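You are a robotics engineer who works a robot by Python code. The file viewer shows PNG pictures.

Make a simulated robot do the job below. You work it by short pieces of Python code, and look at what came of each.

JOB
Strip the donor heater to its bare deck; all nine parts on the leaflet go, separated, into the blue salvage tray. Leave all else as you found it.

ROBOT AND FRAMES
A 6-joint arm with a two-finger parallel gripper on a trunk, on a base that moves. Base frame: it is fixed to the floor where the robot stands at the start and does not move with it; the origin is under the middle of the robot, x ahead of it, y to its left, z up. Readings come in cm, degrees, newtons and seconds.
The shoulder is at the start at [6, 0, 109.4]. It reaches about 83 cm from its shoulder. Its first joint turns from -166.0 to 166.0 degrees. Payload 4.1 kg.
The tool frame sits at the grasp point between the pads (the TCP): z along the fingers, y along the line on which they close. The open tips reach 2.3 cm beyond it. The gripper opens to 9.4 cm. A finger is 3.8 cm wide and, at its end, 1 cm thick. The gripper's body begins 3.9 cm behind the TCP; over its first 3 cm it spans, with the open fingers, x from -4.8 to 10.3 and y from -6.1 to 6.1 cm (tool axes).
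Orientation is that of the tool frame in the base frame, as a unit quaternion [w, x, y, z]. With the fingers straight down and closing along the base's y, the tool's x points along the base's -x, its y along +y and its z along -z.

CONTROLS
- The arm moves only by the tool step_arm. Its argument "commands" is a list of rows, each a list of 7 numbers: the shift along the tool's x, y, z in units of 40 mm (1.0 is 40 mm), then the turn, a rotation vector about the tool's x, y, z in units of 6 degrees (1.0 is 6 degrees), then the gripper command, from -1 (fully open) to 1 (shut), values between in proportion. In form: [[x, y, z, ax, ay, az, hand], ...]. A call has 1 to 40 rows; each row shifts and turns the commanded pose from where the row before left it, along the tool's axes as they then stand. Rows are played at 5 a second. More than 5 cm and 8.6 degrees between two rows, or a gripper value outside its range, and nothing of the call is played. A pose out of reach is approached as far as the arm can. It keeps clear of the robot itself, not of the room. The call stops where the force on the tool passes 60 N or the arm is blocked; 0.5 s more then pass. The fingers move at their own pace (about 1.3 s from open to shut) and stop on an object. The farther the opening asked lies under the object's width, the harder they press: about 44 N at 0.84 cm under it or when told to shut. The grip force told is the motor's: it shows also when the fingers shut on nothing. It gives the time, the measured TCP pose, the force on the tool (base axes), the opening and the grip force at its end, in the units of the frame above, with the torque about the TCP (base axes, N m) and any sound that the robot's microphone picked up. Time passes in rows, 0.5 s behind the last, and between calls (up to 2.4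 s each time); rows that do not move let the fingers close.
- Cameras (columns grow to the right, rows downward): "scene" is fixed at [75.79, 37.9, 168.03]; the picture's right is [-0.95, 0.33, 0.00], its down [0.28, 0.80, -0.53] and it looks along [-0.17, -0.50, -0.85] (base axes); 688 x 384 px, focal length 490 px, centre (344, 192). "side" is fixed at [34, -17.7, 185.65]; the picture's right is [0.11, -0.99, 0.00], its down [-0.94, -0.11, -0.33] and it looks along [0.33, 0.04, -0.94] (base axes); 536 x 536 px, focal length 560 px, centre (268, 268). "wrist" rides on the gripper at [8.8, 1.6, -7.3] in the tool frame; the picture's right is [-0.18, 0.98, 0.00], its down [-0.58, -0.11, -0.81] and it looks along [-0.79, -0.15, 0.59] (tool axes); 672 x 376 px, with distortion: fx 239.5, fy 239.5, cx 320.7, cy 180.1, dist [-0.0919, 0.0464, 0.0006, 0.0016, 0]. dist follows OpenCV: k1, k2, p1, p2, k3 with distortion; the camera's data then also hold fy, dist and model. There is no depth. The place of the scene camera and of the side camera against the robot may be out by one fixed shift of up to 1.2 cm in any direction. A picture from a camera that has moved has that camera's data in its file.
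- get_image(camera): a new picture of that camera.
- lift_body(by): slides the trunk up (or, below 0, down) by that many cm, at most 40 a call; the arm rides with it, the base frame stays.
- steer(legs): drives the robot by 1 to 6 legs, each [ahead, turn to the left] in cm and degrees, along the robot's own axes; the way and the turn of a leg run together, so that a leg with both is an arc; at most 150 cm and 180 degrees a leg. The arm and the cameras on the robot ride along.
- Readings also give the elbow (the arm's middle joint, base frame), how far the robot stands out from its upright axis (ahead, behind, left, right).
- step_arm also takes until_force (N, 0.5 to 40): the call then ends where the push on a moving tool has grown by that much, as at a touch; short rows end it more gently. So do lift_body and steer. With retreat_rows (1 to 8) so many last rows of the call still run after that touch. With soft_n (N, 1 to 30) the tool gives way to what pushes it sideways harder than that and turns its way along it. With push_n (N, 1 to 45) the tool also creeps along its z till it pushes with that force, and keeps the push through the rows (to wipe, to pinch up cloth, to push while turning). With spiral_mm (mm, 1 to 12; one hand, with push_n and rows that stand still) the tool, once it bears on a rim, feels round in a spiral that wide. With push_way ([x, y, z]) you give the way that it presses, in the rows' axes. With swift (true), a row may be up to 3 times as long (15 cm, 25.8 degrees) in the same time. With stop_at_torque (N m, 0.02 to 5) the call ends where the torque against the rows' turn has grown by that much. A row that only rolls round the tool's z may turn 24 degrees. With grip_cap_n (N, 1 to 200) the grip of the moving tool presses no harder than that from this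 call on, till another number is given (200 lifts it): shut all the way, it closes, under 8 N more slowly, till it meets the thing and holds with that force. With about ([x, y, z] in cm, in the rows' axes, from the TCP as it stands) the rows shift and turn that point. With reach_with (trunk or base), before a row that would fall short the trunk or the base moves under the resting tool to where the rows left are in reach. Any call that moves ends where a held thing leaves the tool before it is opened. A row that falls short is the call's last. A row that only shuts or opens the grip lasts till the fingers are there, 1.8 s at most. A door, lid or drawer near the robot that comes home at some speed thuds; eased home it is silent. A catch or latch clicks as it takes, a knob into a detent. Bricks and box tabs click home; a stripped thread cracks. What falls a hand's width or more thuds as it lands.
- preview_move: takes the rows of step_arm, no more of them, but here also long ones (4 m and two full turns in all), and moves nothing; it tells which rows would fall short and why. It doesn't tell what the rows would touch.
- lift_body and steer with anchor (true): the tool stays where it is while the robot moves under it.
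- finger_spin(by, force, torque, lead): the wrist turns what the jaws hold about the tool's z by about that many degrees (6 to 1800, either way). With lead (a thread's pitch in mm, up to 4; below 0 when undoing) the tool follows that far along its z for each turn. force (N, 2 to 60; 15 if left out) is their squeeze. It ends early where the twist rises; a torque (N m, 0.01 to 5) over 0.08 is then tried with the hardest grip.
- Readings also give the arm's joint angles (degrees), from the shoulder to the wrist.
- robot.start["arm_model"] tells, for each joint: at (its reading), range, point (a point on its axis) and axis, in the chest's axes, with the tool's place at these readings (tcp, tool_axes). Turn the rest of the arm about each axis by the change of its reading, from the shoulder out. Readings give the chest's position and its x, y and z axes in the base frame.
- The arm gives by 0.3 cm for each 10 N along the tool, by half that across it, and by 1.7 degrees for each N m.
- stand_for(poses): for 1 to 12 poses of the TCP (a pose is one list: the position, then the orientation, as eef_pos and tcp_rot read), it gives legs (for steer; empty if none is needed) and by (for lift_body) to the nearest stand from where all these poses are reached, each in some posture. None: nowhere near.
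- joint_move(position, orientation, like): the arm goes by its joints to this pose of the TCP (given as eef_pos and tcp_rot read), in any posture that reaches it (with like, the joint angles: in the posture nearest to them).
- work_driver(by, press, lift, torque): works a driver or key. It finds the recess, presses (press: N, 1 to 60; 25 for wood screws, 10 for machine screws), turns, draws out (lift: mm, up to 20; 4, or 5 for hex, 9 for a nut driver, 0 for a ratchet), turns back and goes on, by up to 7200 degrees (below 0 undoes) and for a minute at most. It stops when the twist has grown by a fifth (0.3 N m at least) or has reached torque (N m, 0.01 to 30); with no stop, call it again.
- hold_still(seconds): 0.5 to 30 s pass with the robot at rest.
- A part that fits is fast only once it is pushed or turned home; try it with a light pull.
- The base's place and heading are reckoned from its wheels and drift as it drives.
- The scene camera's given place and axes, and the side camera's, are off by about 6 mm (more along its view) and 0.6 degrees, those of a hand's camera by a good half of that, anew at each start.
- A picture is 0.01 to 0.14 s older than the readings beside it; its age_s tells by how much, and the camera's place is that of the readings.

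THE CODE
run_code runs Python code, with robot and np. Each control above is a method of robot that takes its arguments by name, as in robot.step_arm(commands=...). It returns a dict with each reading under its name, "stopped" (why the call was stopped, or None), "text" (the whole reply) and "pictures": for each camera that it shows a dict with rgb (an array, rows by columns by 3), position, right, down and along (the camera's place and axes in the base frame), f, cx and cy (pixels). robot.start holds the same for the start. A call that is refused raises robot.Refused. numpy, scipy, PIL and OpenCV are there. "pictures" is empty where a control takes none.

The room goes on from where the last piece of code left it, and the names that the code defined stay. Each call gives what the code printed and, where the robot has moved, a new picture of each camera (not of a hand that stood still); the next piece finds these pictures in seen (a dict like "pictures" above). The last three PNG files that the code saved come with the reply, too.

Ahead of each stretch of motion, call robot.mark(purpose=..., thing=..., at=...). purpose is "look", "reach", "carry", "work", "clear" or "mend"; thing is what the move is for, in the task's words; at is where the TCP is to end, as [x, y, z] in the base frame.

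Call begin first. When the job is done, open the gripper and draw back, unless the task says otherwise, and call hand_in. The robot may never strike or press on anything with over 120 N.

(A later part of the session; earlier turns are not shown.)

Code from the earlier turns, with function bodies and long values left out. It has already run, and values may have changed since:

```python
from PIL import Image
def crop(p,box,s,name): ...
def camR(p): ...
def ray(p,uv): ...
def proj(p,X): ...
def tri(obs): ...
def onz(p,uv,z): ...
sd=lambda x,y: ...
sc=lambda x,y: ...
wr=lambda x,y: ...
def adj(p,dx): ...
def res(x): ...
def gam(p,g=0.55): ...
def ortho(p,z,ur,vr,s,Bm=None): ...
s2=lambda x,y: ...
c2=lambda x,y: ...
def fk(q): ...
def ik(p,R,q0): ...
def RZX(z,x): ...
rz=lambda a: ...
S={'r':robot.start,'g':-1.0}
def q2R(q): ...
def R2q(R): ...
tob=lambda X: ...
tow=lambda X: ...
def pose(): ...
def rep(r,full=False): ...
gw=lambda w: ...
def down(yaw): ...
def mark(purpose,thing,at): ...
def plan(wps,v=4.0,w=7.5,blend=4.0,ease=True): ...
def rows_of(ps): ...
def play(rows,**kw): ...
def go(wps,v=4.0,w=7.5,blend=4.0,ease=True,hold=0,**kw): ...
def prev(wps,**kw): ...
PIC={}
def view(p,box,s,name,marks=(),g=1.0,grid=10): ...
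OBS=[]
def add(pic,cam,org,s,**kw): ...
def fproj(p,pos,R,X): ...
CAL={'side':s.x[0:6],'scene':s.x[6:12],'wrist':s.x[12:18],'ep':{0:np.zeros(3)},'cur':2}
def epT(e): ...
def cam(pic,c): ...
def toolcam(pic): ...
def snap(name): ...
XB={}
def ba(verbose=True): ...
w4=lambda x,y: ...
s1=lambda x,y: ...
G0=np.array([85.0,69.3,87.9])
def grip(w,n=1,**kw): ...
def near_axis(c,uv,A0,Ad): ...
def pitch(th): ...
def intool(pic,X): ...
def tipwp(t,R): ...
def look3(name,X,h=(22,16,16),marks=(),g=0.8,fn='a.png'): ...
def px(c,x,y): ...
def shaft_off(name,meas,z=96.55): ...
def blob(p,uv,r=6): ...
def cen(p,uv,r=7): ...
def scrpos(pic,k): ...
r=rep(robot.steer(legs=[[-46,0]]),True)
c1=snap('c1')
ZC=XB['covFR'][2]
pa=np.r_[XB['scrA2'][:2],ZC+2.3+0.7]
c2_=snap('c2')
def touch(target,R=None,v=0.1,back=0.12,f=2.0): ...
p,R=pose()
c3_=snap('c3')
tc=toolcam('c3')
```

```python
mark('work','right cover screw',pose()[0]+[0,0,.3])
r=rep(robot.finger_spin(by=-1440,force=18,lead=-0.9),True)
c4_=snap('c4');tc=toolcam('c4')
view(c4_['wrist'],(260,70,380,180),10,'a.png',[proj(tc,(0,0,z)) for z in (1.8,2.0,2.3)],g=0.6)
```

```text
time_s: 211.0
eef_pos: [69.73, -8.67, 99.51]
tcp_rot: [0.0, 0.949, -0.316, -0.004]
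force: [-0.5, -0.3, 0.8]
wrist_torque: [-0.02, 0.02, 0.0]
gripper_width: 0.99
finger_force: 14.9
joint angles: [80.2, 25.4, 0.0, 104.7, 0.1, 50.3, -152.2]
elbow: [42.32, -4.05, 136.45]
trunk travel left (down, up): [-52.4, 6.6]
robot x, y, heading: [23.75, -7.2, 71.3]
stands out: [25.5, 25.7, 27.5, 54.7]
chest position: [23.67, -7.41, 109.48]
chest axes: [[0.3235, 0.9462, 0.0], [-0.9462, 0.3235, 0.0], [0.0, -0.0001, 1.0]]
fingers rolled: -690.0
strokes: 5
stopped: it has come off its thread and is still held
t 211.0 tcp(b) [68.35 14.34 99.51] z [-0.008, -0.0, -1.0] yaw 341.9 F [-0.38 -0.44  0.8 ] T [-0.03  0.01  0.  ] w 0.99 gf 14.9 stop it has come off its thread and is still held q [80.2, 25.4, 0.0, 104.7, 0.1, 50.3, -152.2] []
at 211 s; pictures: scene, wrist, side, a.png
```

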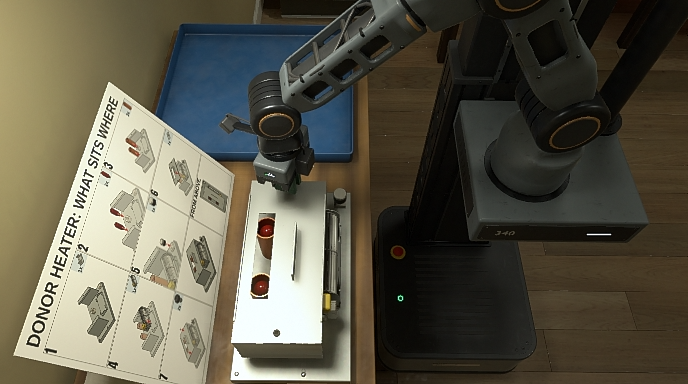

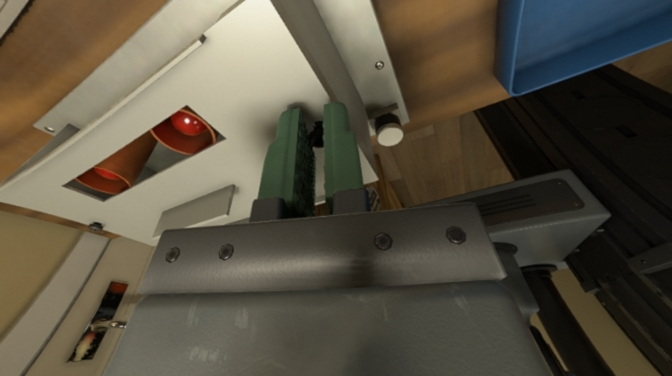

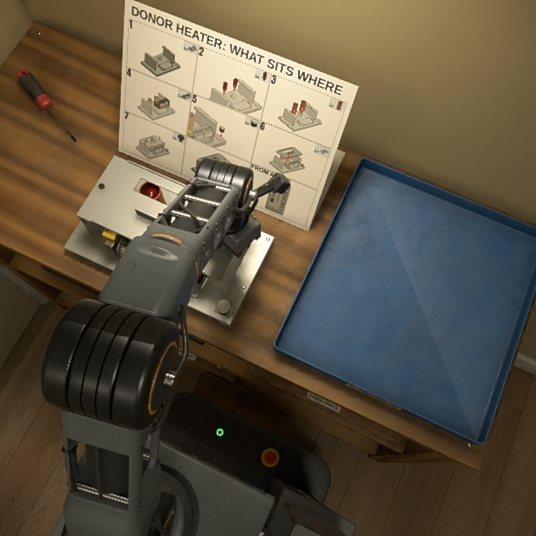

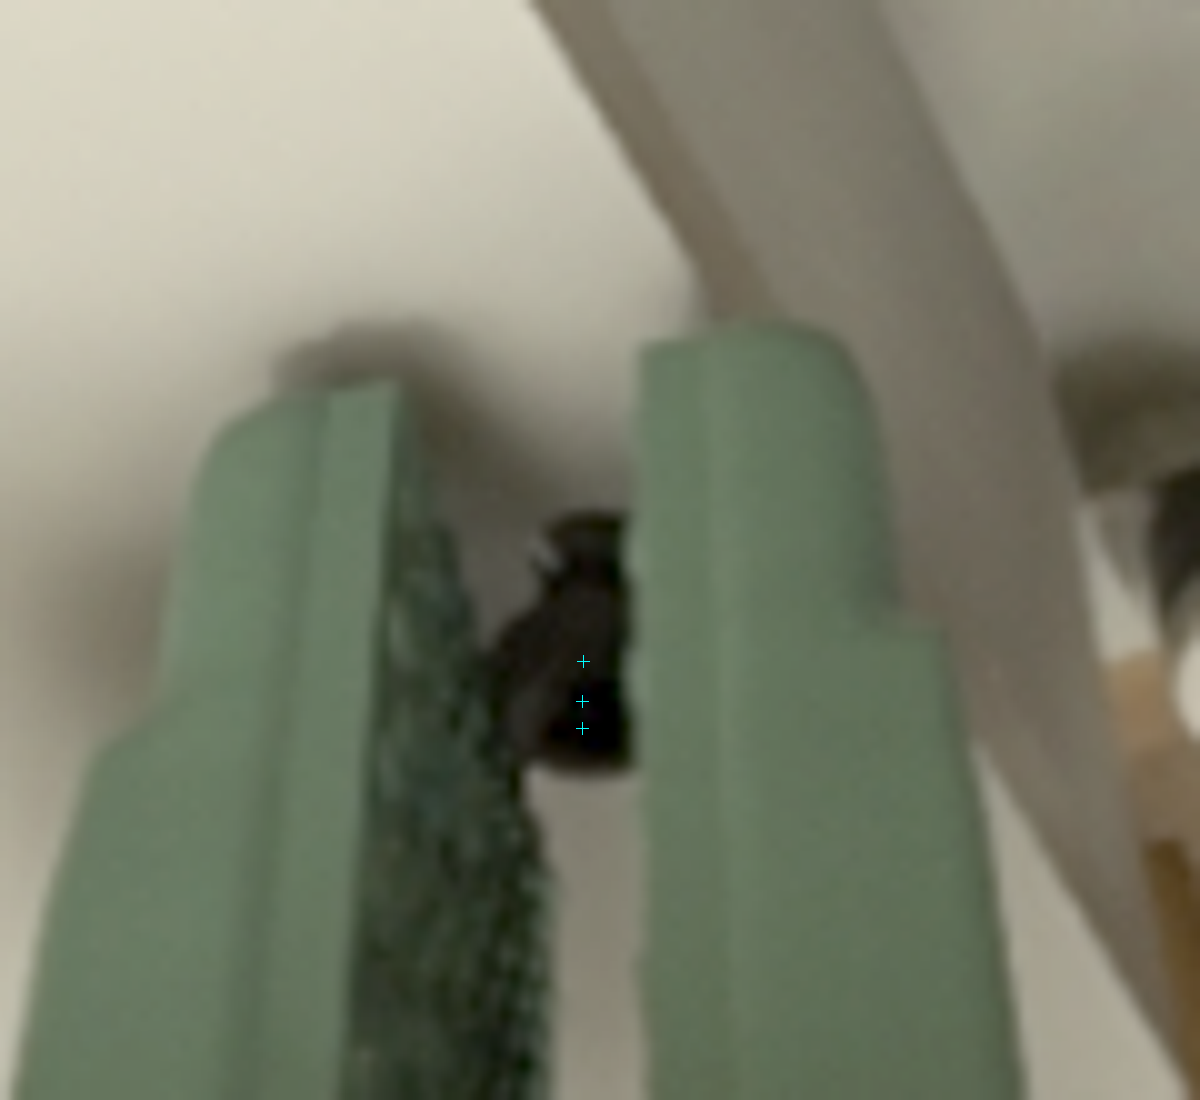

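```python
S['g']=1.0
p,R=pose();D=np.array([74.5,-9.5,88.2])
mark('carry','right cover screw',D)
go([(p+[0,0,2.5],),((70.5,4,101.5),down(305)),(D+[0,0,7],down(265)),(D+[0,0,1.0],)],v=3.5,w=8,grip_cap_n=18)
c5=snap('c5')
view(c5['wrist'],(260,70,380,180),6,'a.png',g=0.6)
```

```text
t 214.3 tcp(b) [74.37 -9.32 89.13] z [-0.003, 0.005, -1.0] yaw 265.1 F [-0.    0.63  0.2 ] T [0.01 0.   0.01] w 0.99 gf 15.1 stop None q [107.9, 48.4, 0.0, 85.2, 0.3, 46.5, -103.4] []
  >> ["joints allow a turn about the tool's z of: [270.0, -70.0]"]
at 214 s; pictures: scene, wrist, side, a.png
```

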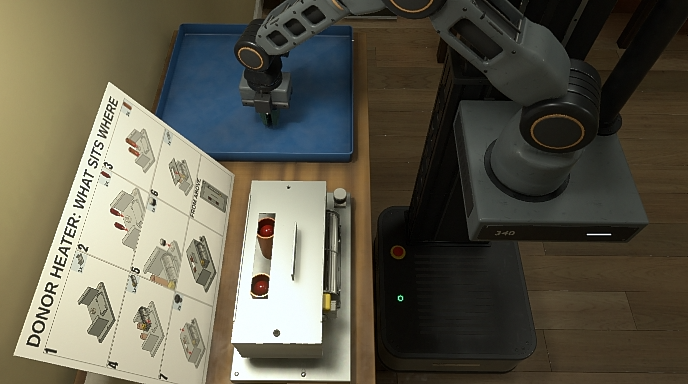

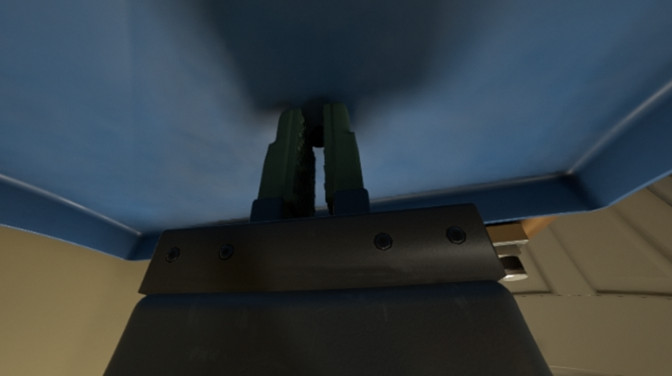

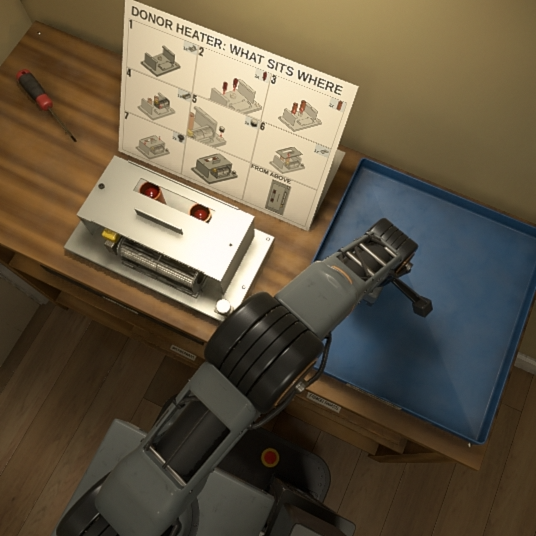

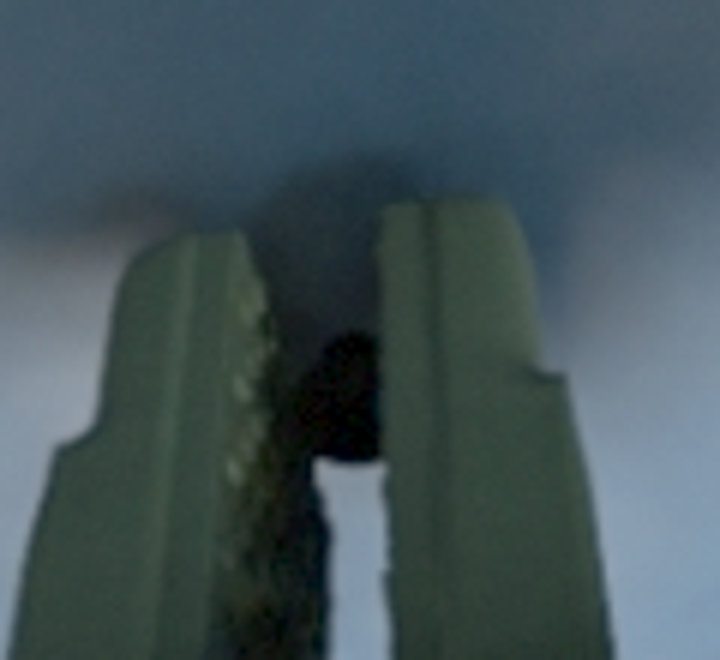

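```python
touch(D+[0,0,-0.7],v=0.2,back=0)
ZS=pose()[0][2]
mark('clear','right cover screw',D+[0,0,6])
grip(2.4,1)
for c in ['side','scene']: OBS.append(('a0',c,'scrB2',cen(PIC['b11'][c],proj(cam('a0',c),XB['screwB']+[0,0,.2]))))
pb_=np.r_[XB['screwB'][:2]+[0.1,0],ZC+2.3+0.9]
mark('reach','left cover screw',pb_-[0,0,.7])
go([(D+[0,0,6],),((71.5,3,103),down(252)),((68.5,30,103),down(222)),(pb_+[0,0,3],down(217)),(pb_,)],blend=4)
c6=snap('c6');tc=toolcam('c6')
view(c6['wrist'],(260,70,380,180),10,'a.png',[proj(tc,(0,0,z)) for z in (2.3,2.6,2.9)],g=0.6)
```

```text
t 216.2 tcp(b) [74.48 -9.69 88.25] z [-0.003, 0.005, -1.0] yaw 265.1 F [-0.19 -0.38  2.  ] T [-0.02 -0.03  0.  ] w 0.99 gf 14.8 stop stopped in row 7: the force on the tool changed by as much as was asked; the commanded pose now lies on the row's line, as far along as the tool got q [108.1, 49.8, 0.0, 84.5, 0.3, 46.0, -103.6] []
  >> ["joints allow a turn about the tool's z of: [270.0, -70.0]", "stopped in row 7: the force on the tool changed by as much as was asked; the commanded pose now lies on the row's line, as far along as the tool got"]
t 216.9 tcp(b) [74.48 -9.67 88.26] z [-0.003, 0.005, -1.0] yaw 265.2 F [ 0.31  0.63 -0.1 ] T [-0.03 -0.01 -0.02] w 2.35 gf 0.2 stop None q [108.1, 49.9, 0.0, 84.3, 0.3, 46.0, -103.6] []
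  >> ['mean force: [-0.08, -0.04, 0.28]', "joints allow a turn about the tool's z of: [270.0, -70.0]"]
t 221.0 tcp(b) [68.25 40.01 99.22] z [0.005, -0.004, -1.0] yaw 216.8 F [-0.86  0.66 -0.7 ] T [-0.02 -0.02  0.01] w 2.35 gf 0.1 stop None q [52.7, 42.7, 0.0, 76.0, -0.3, 61.4, 0.5] []
  >> ["joints allow a turn about the tool's z of: [170.0, -170.0]"]
at 221 s; pictures: scene, wrist, side, a.png
```

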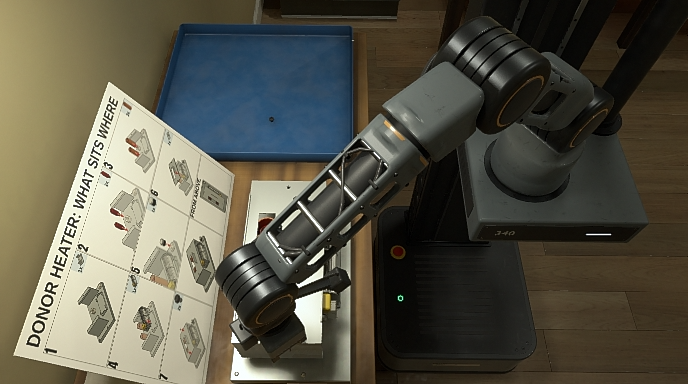

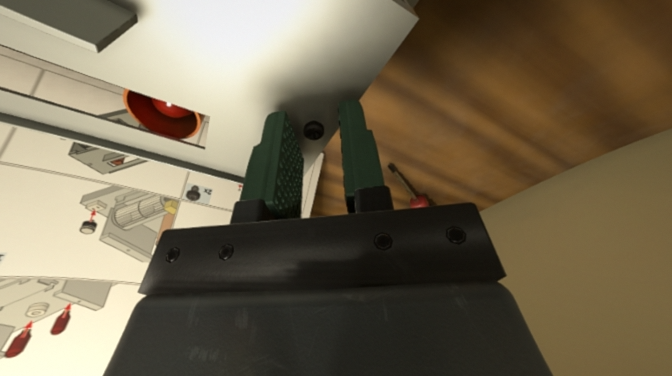

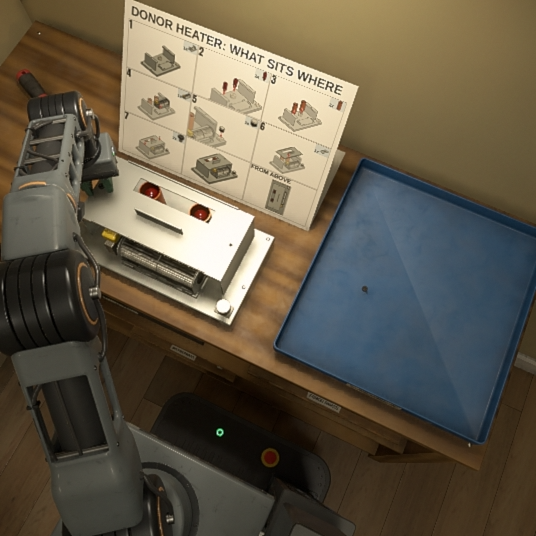

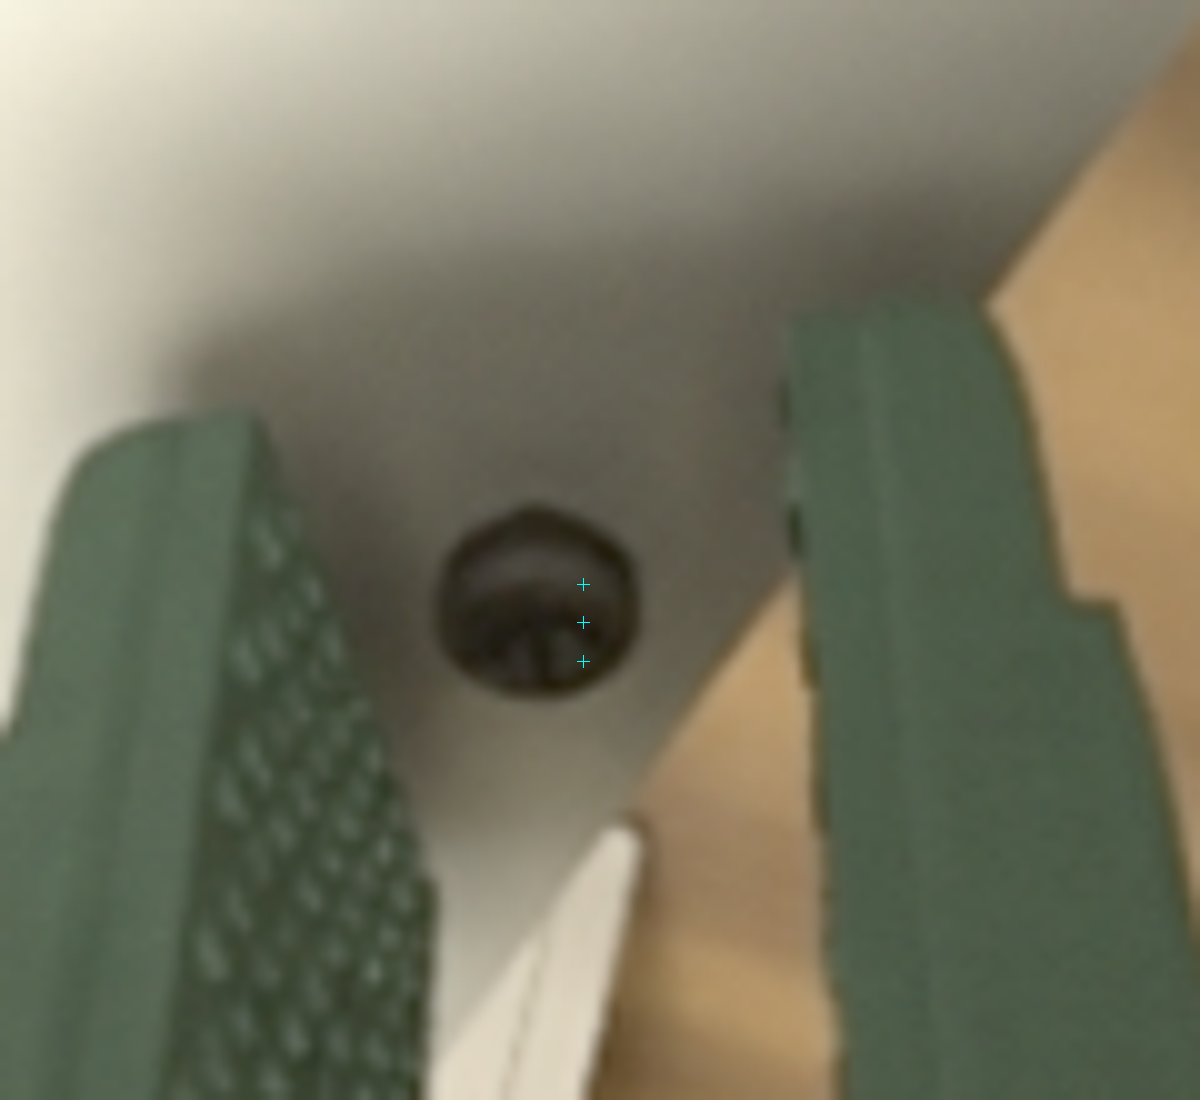

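```python
X=onz(tc,(260+53.8,70+61.0),2.45);print(X)
p,R=pose();q=p+R@X
touch((q[0],q[1],ZC+2.0),down(217))
c7=snap('c7');tc=toolcam('c7')
view(c7['wrist'],(260,70,380,180),8,'a.png',[proj(tc,(0,0,z)) for z in (1.8,2.0,2.3)],g=0.6)
```

```text
[ 0.26 -0.19  2.45]
t 223.8 tcp(b) [68.2  39.68 98.73] z [0.004, -0.003, -1.0] yaw 216.8 F [ 0.28  0.73 -0.1 ] T [0.03 0.   0.  ] w 2.35 gf 0.1 stop None q [53.0, 42.6, 0.0, 77.0, -0.3, 60.4, 0.1] []
  >> ["joints allow a turn about the tool's z of: [170.0, -170.0]", 'a touch in row 10; it went on from row 11']
at 224 s; pictures: scene, wrist, side, a.png
```

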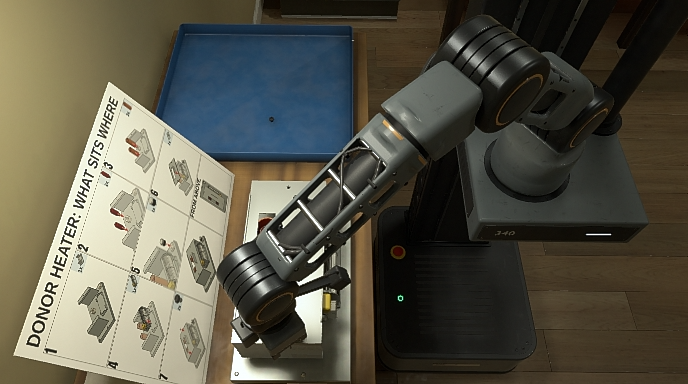

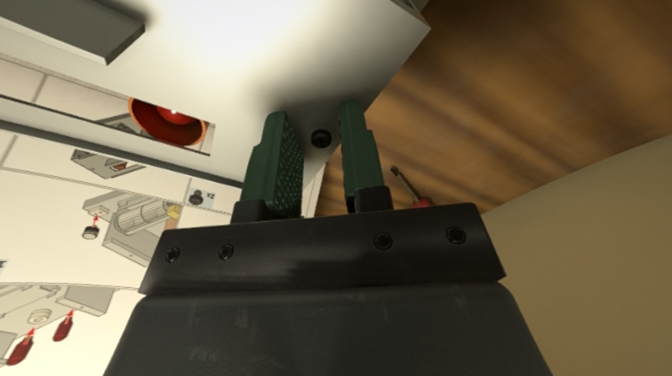

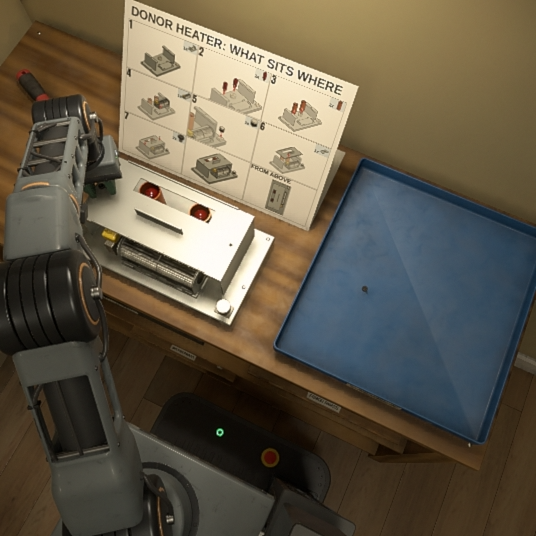

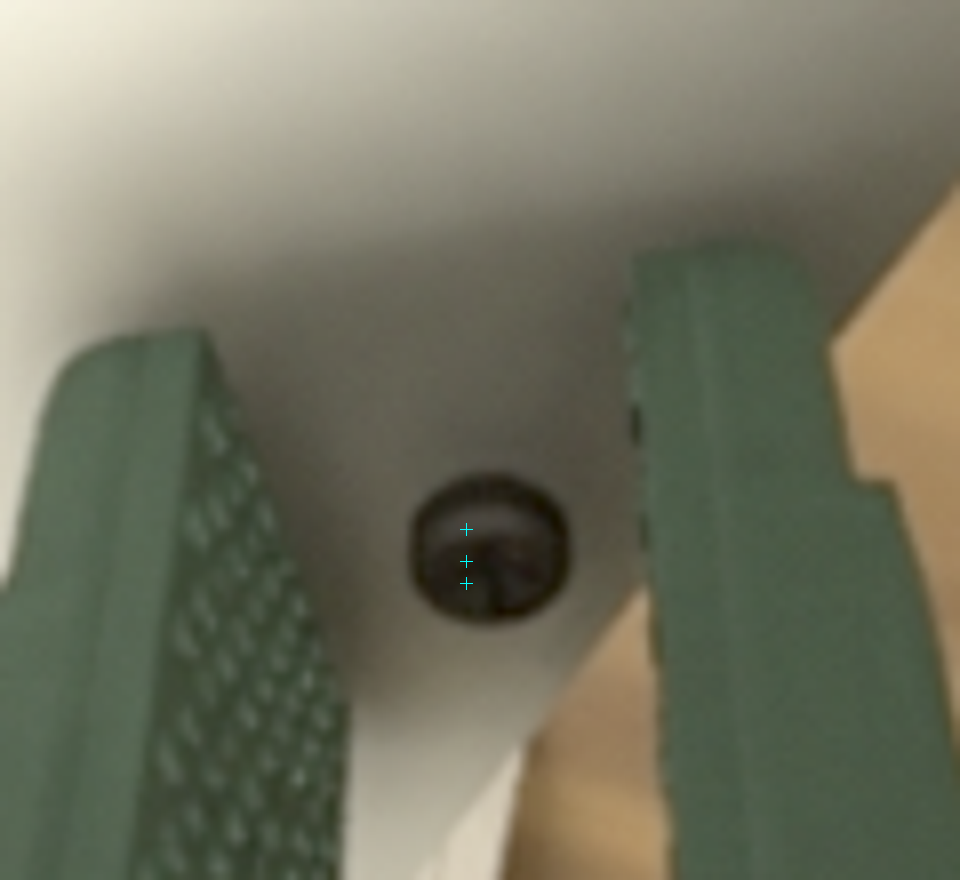

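```python
mark('work','left cover screw',pose()[0]+[0,0,.5])
play([[0.05/4,0.09/4,0,0,0,0,S['g']]])
r=rep(robot.finger_spin(by=-1440,force=18,lead=-0.9));print(r['text'].splitlines()[-3:])
c8=snap('c8');tc=toolcam('c8')
view(c8['wrist'],(260,70,380,180),6,'a.png',g=0.6)
```

```text
t 224.1 tcp(b) [68.2  39.68 98.74] z [0.004, -0.003, -1.0] yaw 216.8 F [ 0.1  -0.28  0.2 ] T [ 0.03 -0.03  0.04] w 2.35 gf 0.1 stop None q [53.0, 42.6, 0.0, 77.0, -0.3, 60.5, 0.1] []
  >> ["joints allow a turn about the tool's z of: [170.0, -170.0]"]
t 244.3 tcp(b) [68.18 39.78 99.3 ] z [-0.003, -0.005, -1.0] yaw 7.8 F [-0.44 -0.89  0.9 ] T [-0.   -0.02  0.02] w 0.98 gf 21.0 stop it has come off its thread and is still held q [52.9, 42.3, 0.0, 76.3, -0.2, 61.7, -150.7] []
['fingers rolled: -510.0', 'strokes: 4', 'stopped: it has come off its thread and is still held']
at 244 s; pictures: scene, wrist, side, a.png
```

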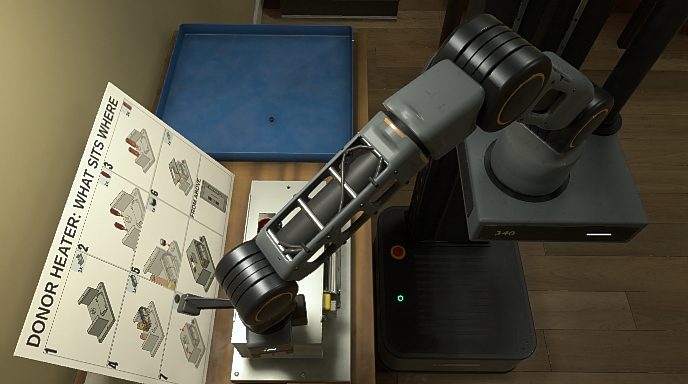

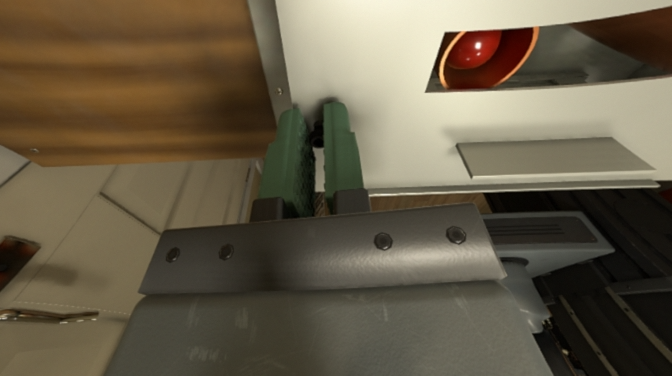

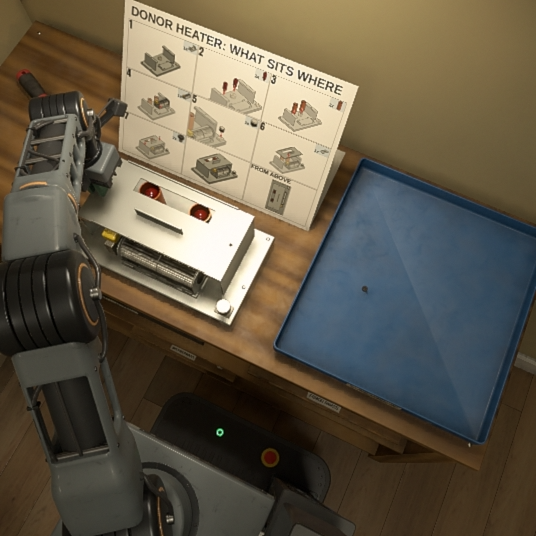

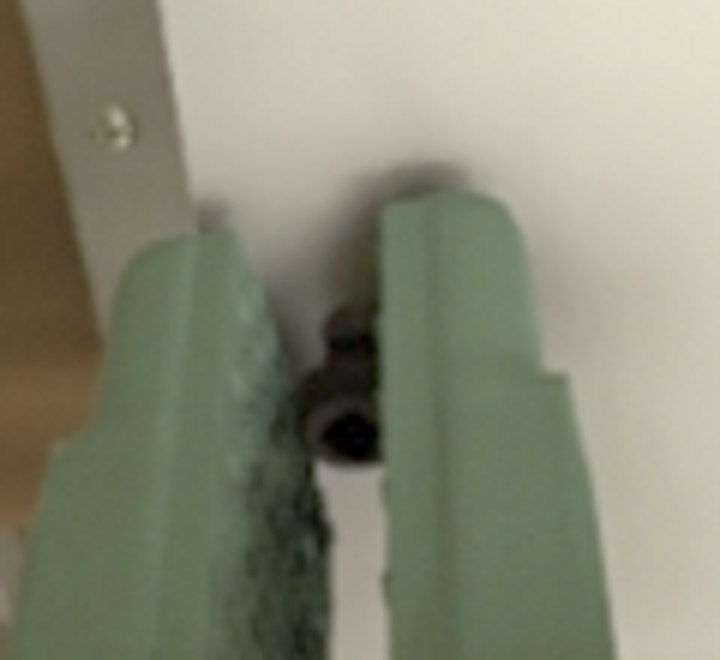

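```python
S['g']=1.0
p,R=pose();D=np.array([74.5,-4.6,88.25])
mark('carry','left cover screw',D)
go([(p+[0,0,4.2],),((69.5,22,103.6),down(328)),((72,3,102.5),down(290)),(D+[0,0,7],down(270)),(D+[0,0,0.9],)],v=3.8,w=8,grip_cap_n=18)
assert S['r']['gripper_width']>0.8 and not S['r']['stopped']
touch(D+[0,0,-0.5],v=0.2,back=0)
mark('clear','left cover screw',D+[0,0,6])
grip(2.4,1)
FN=(XB['finL']+XB['finR'])/2;print(FN)
pf=np.r_[FN[:2]+[0.1,0],ZC+2.3+0.4]
mark('reach','cover',pf)
go([(D+[0,0,6],),((71.5,4,103),),(pf+[0,-3,4.2],),(pf+[0,0,2.8],)],blend=4,grip_cap_n=200)
c9=snap('c9');tc=toolcam('c9')
view(c9['wrist'],(200,0,460,230),4,'a.png',[proj(tc,(x,0,3.1)) for x in (-4.5,0,4.5)],g=0.7)
```

```text
t 248.4 tcp(b) [74.35 -4.69 89.18] z [0.001, 0.002, -1.0] yaw 270.1 F [ 0.44 -0.06  0.3 ] T [ 0.   -0.01  0.  ] w 0.98 gf 21.2 stop None q [102.8, 46.4, 0.0, 88.9, 0.0, 44.6, -103.1] []
  >> ["joints allow a turn about the tool's z of: [270.0, -70.0]"]
t 250.5 tcp(b) [74.77 -4.4  88.22] z [-0.0, 0.003, -1.0] yaw 270.1 F [-0.23  0.66  0.9 ] T [-0.02  0.02 -0.01] w 0.98 gf 20.5 stop stopped in row 8: the force on the tool changed by as much as was asked; the commanded pose now lies on the row's line, as far along as the tool got q [102.5, 47.9, 0.0, 88.1, 0.0, 43.8, -102.8] []
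  >> ["joints allow a turn about the tool's z of: [270.0, -70.0]", "stopped in row 8: the force on the tool changed by as much as was asked; the commanded pose now lies on the row's line, as far along as the tool got"]
t 251.2 tcp(b) [74.78 -4.41 88.2 ] z [-0.0, 0.003, -1.0] yaw 270.1 F [-0.38  0.82  0.5 ] T [ 0.03  0.   -0.01] w 2.37 gf 0.2 stop None q [102.5, 47.9, 0.0, 88.1, 0.0, 43.8, -102.8] []
  >> ['mean force: [-0.13, 0.03, 0.32]', "joints allow a turn about the tool's z of: [270.0, -70.0]"]
[66.15 27.08 98.85]
t 254.3 tcp(b) [ 66.15  26.93 101.5 ] z [0.003, 0.0, -1.0] yaw 270.1 F [1.01 0.13 0.  ] T [ 0.    0.02 -0.02] w 2.37 gf 0.0 stop None q [64.1, 25.9, 0.0, 99.7, -0.2, 54.3, -64.3] []
  >> ["joints allow a turn about the tool's z of: [230.0, -100.0]"]
at 254 s; pictures: scene, wrist, side, a.png
```

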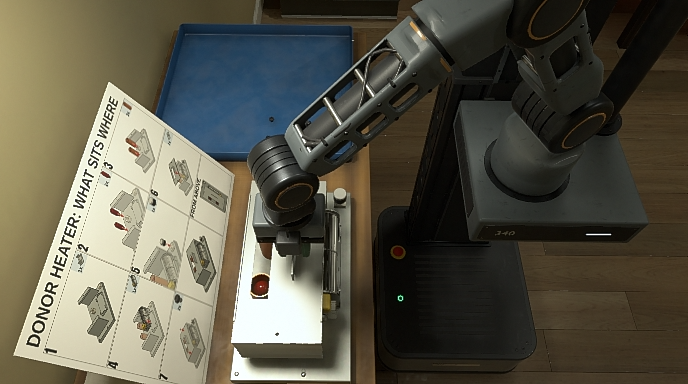

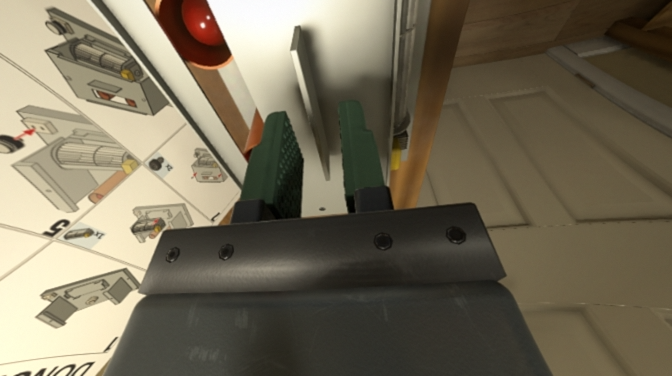

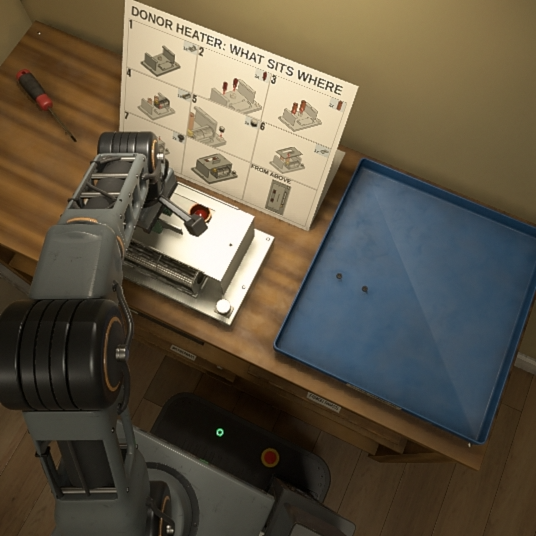

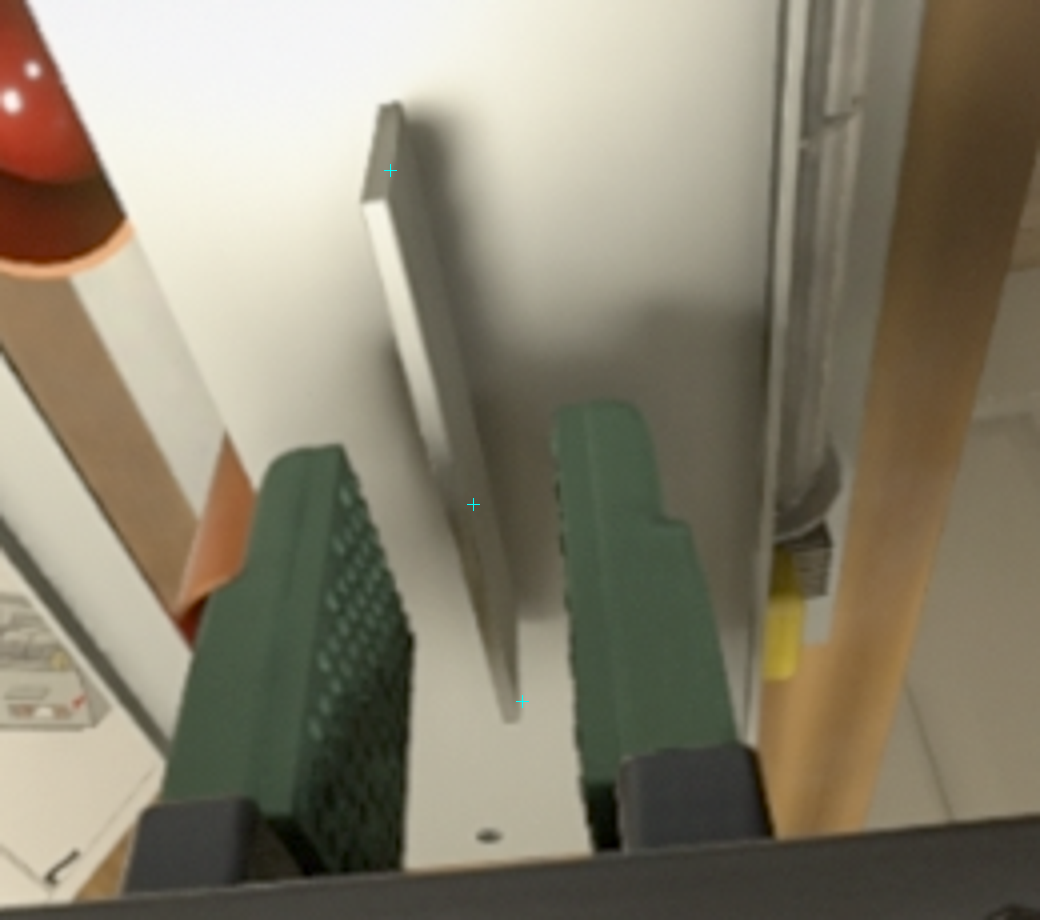

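```python
pf=np.array([66.3,27.05,99.0])
mark('reach','cover',pf)
go([(pf,down(270),1.6)],v=1.3)
grip(0,2)
mark('carry','cover',(82.5,-16.5,88.2))
go([(pf+[0,0,3],)],v=0.8,until_force=14)
d1=snap('d1')
```

```text
t 255.4 tcp(b) [66.27 27.13 99.18] z [0.0, 0.0, -1.0] yaw 269.6 F [ 0.73  0.35 -0.6 ] T [-0.02 -0.04 -0.04] w 1.65 gf 0.0 stop None q [64.1, 28.5, 0.0, 100.1, -0.1, 51.4, -63.8] []
  >> ["joints allow a turn about the tool's z of: [230.0, -100.0]"]
t 256.4 tcp(b) [66.28 27.14 99.18] z [0.0, 0.0, -1.0] yaw 269.7 F [-0.76 -0.26 -0.1 ] T [ 0.03 -0.01  0.05] w 0.27 gf 44.4 stop None q [64.1, 28.5, 0.0, 100.1, -0.1, 51.4, -63.9] []
  >> ['mean force: [-0.01, 0.08, -0.14]', "joints allow a turn about the tool's z of: [230.0, -100.0]"]
t 258.0 tcp(b) [ 66.41  27.11 101.89] z [0.0, 0.0, -1.0] yaw 269.7 F [ 0.04 -0.73 -1.8 ] T [-0.02  0.02  0.03] w 0.27 gf 43.8 stop None q [64.1, 26.0, 0.0, 98.7, -0.1, 55.3, -63.9] []
  >> ["joints allow a turn about the tool's z of: [230.0, -100.0]"]
at 258 s; pictures: scene, wrist, side
```

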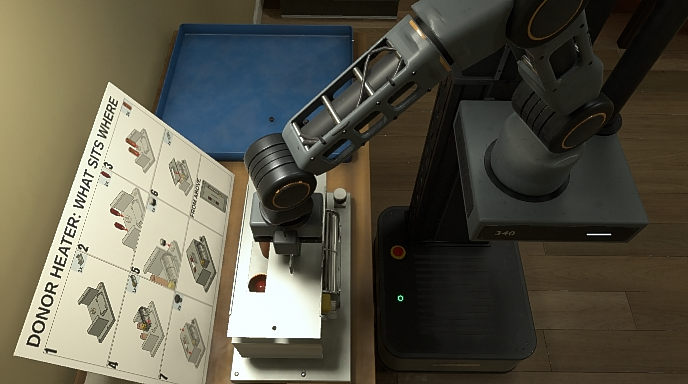

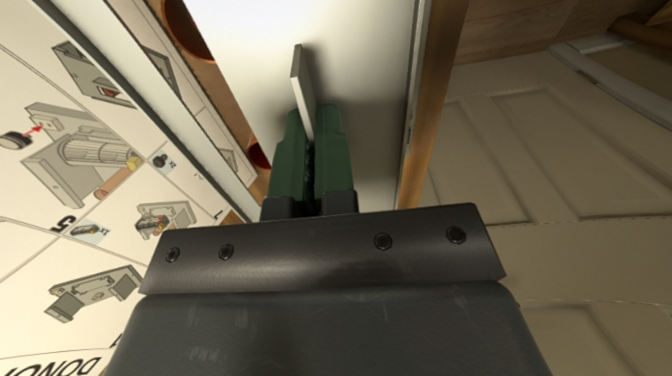

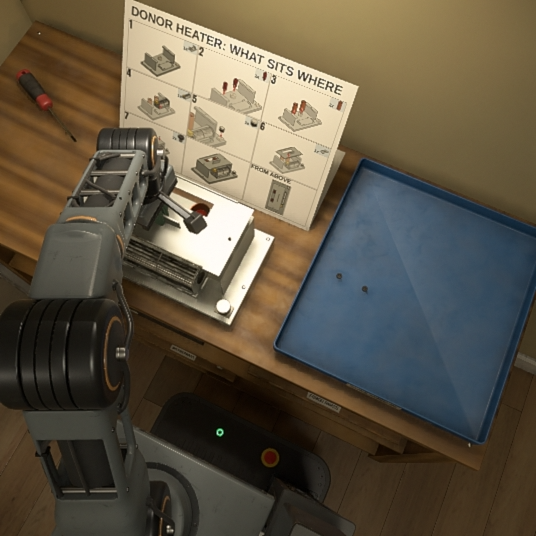

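```python
D=np.array([82.7,-16.8,88.3])
wps=[((66.5,24,104),),((69,-12,103),),(D+[0,0,9],),(D+[0,0,1.6],)]
prev(wps+[(D,)])
mark('carry','cover',D)
go(wps,v=3.5,blend=5)
touch(D+[0,0,-0.6],v=0.25,back=0,f=3)
d2=snap('d2')
view(d2['side'],(60,140,280,330),6,'a.png',g=0.8)
view(d2['scene'],(220,170,370,384),6,'b.png',g=0.8)
```

```text
every row is in reach
t 262.4 tcp(b) [ 82.77 -16.85  90.21] z [0.0, 0.0, -1.0] yaw 269.6 F [ 0.03  0.54 -2.2 ] T [ 0.01  0.03 -0.03] w 0.27 gf 44.0 stop None q [111.9, 69.0, 0.0, 43.1, -0.1, 67.8, -111.7] []
  >> ["joints allow a turn about the tool's z of: [280.0, -60.0]"]
t 264.7 tcp(b) [ 82.77 -16.85  88.48] z [0.0, 0.0, -1.0] yaw 269.6 F [-0.45  0.69 -1.9 ] T [-0.08  0.01 -0.03] w 0.27 gf 44.0 stop stopped in row 9: the force on the tool changed by as much as was asked; the commanded pose now lies on the row's line, as far along as the tool got q [111.9, 70.8, 0.0, 42.8, -0.1, 66.4, -111.7] []
  >> ["joints allow a turn about the tool's z of: [280.0, -60.0]", "stopped in row 9: the force on the tool changed by as much as was asked; the commanded pose now lies on the row's line, as far along as the tool got"]
at 265 s; pictures: scene, wrist, side, a.png, b.png
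```

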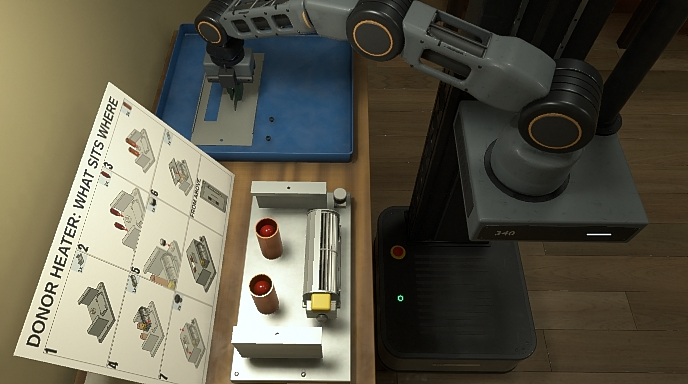

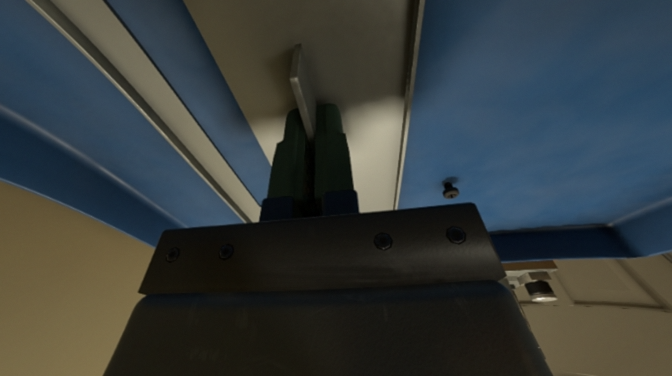

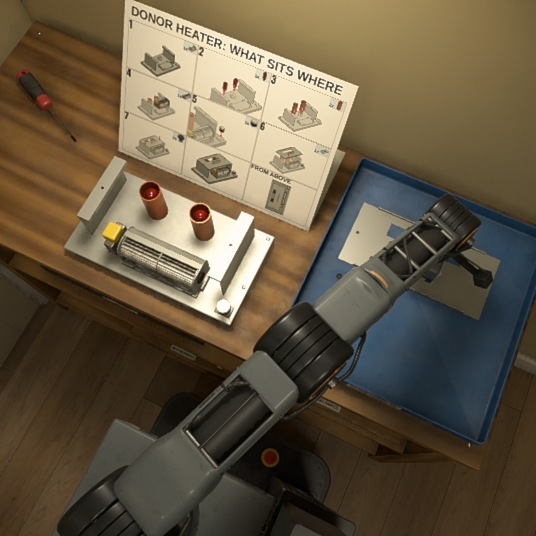

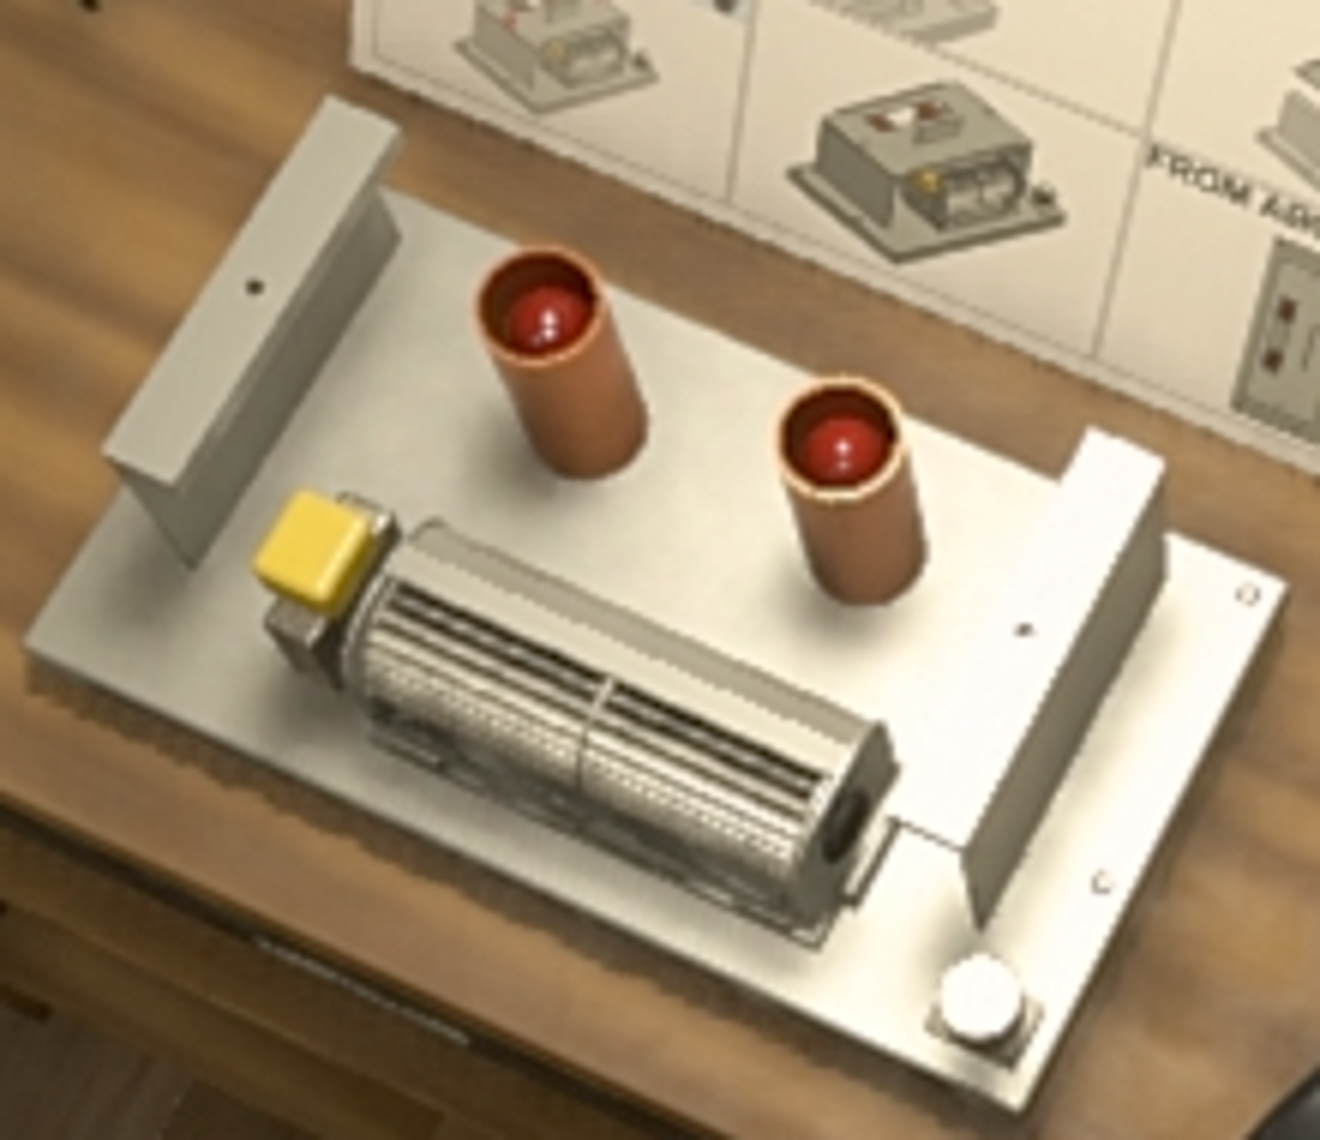

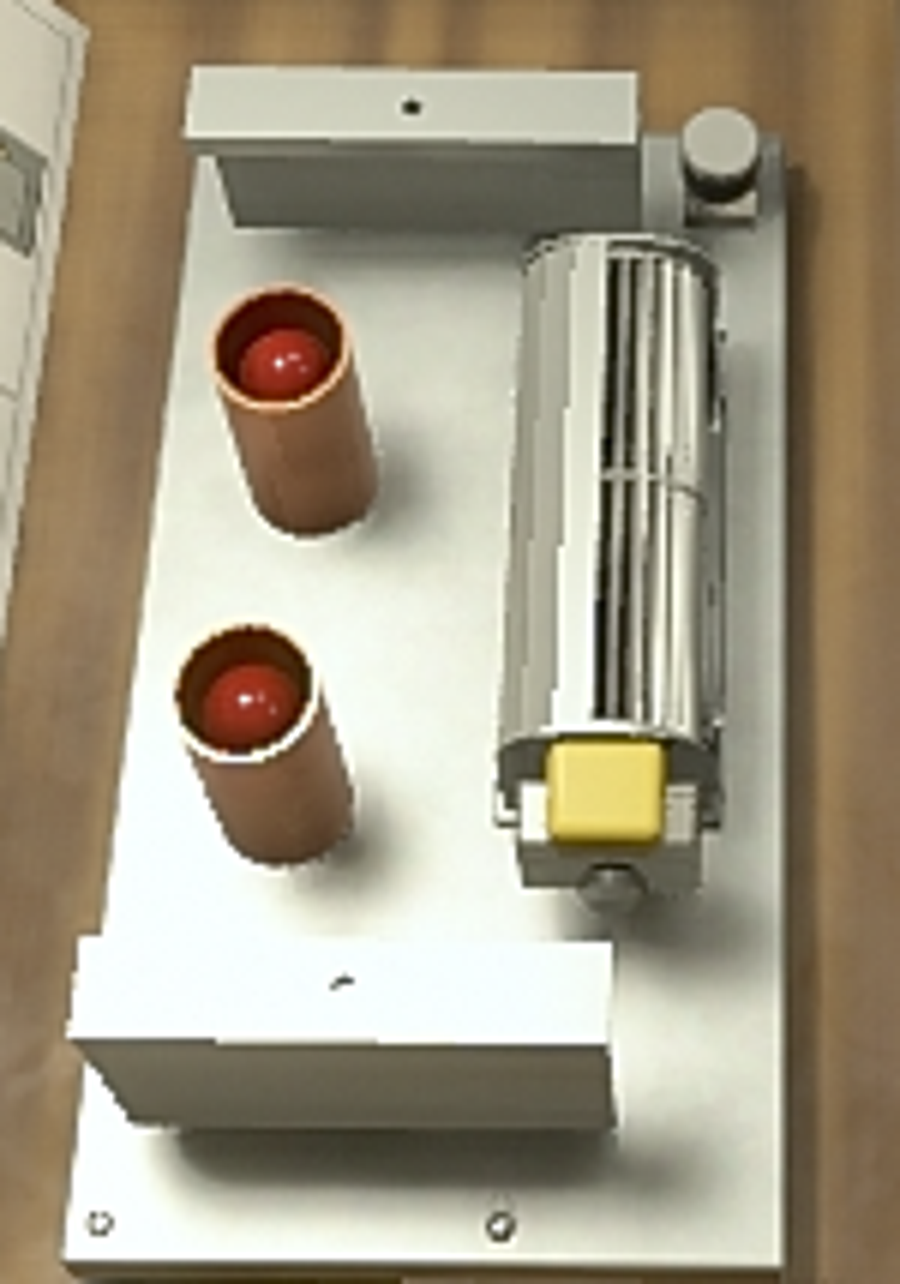

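```python
cs,cc_=cam('a0','side'),cam('a0','scene')
sd=lambda x,y:(60+x/6,140+y/6); sc=lambda x,y:(220+x/6,170+y/6)
M={}
for k,a,b in [('slL',(541,305),(248,694)),('slR',(841,439),(282,347)),('yel',(312,547),(607,790)),('ring',(612,675),(603,476)),('knob',(981,995),(721,142)),('flR',(897,822),(637,143)),('flL',(172,487),(613,943)),('wallRfoot',(980,930),(642,190))]:
    M[k],e=tri([(cs,sd(*a)),(cc_,sc(*b))]);print(k,M[k],e)
for n,b,z in [('slLw',(173,694),95.5),('slLw',(323,694),95.5),('blBR',(523,262),90.5),('blFR',(720,275),90),('blBL',(498,765),90.5),('blFL',(718,760),90),('mot',(517,840),92),('mot',(702,840),92),('hub',(612,910),90),('kn',(683,142),90.3),('kn',(759,142),90.3),('railB',(495,828),87.3),('railF',(720,828),87.3),('lampL',(203,705),93),('lampL',(300,705),93)]:
    print(n,onz(cc_,sc(*b),z))
print(XB['knob'],XB['deckFR'])
view(PIC['c9']['wrist'],(0,0,230,330),4,'a.png')
im=Image.open('a.png').rotate(150,expand=True,resample=Image.BICUBIC);im.save('a.png')
view(PIC['c4']['wrist'],(350,80,430,160),10,'b.png',g=0.6)
im=view(PIC['b7']['wrist'],(430,0,672,220),5,None).rotate(170,expand=True,resample=Image.BICUBIC);im.save('c.png')
```

```text
slL [71.21 32.11 95.68] [0.08 0.08]
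slR [71.2  22.06 95.75] [0.02 0.02]
yel [61.8  34.45 95.25] [0.01 0.01]
ring [62.3  25.1  94.11] [0.03 0.03]
knob [59.19 11.85 90.25] [0.02 0.02]
flR [61.54 15.24 95.59] [0.04 0.04]
flL [61.47 38.65 96.15] [0.02 0.02]
wallRfoot [61.44 12.96 89.04] [0.23 0.23]
slLw [73.11 32.09 95.5 ]
slLw [69.23 32.05 95.5 ]
blBR [65.12 16.33 90.5 ]
blFR [59.17 16.43 90.  ]
blBL [65.03 32.1  90.5 ]
blFL [59.03 31.71 90.  ]
mot [64.29 34.69 92.  ]
mot [59.4  34.64 92.  ]
hub [61.8  35.92 90.  ]
kn [60.38 11.88 90.3 ]
kn [58.02 11.86 90.3 ]
railB [65.28 32.79 87.3 ]
railF [58.96 32.72 87.3 ]
lampL [72.78 31.42 93.  ]
lampL [70.19 31.39 93.  ]
[59.18 11.87 90.26] [57.27  9.76 87.2 ]
at 265 s; pictures: a.png, b.png, c.png
```

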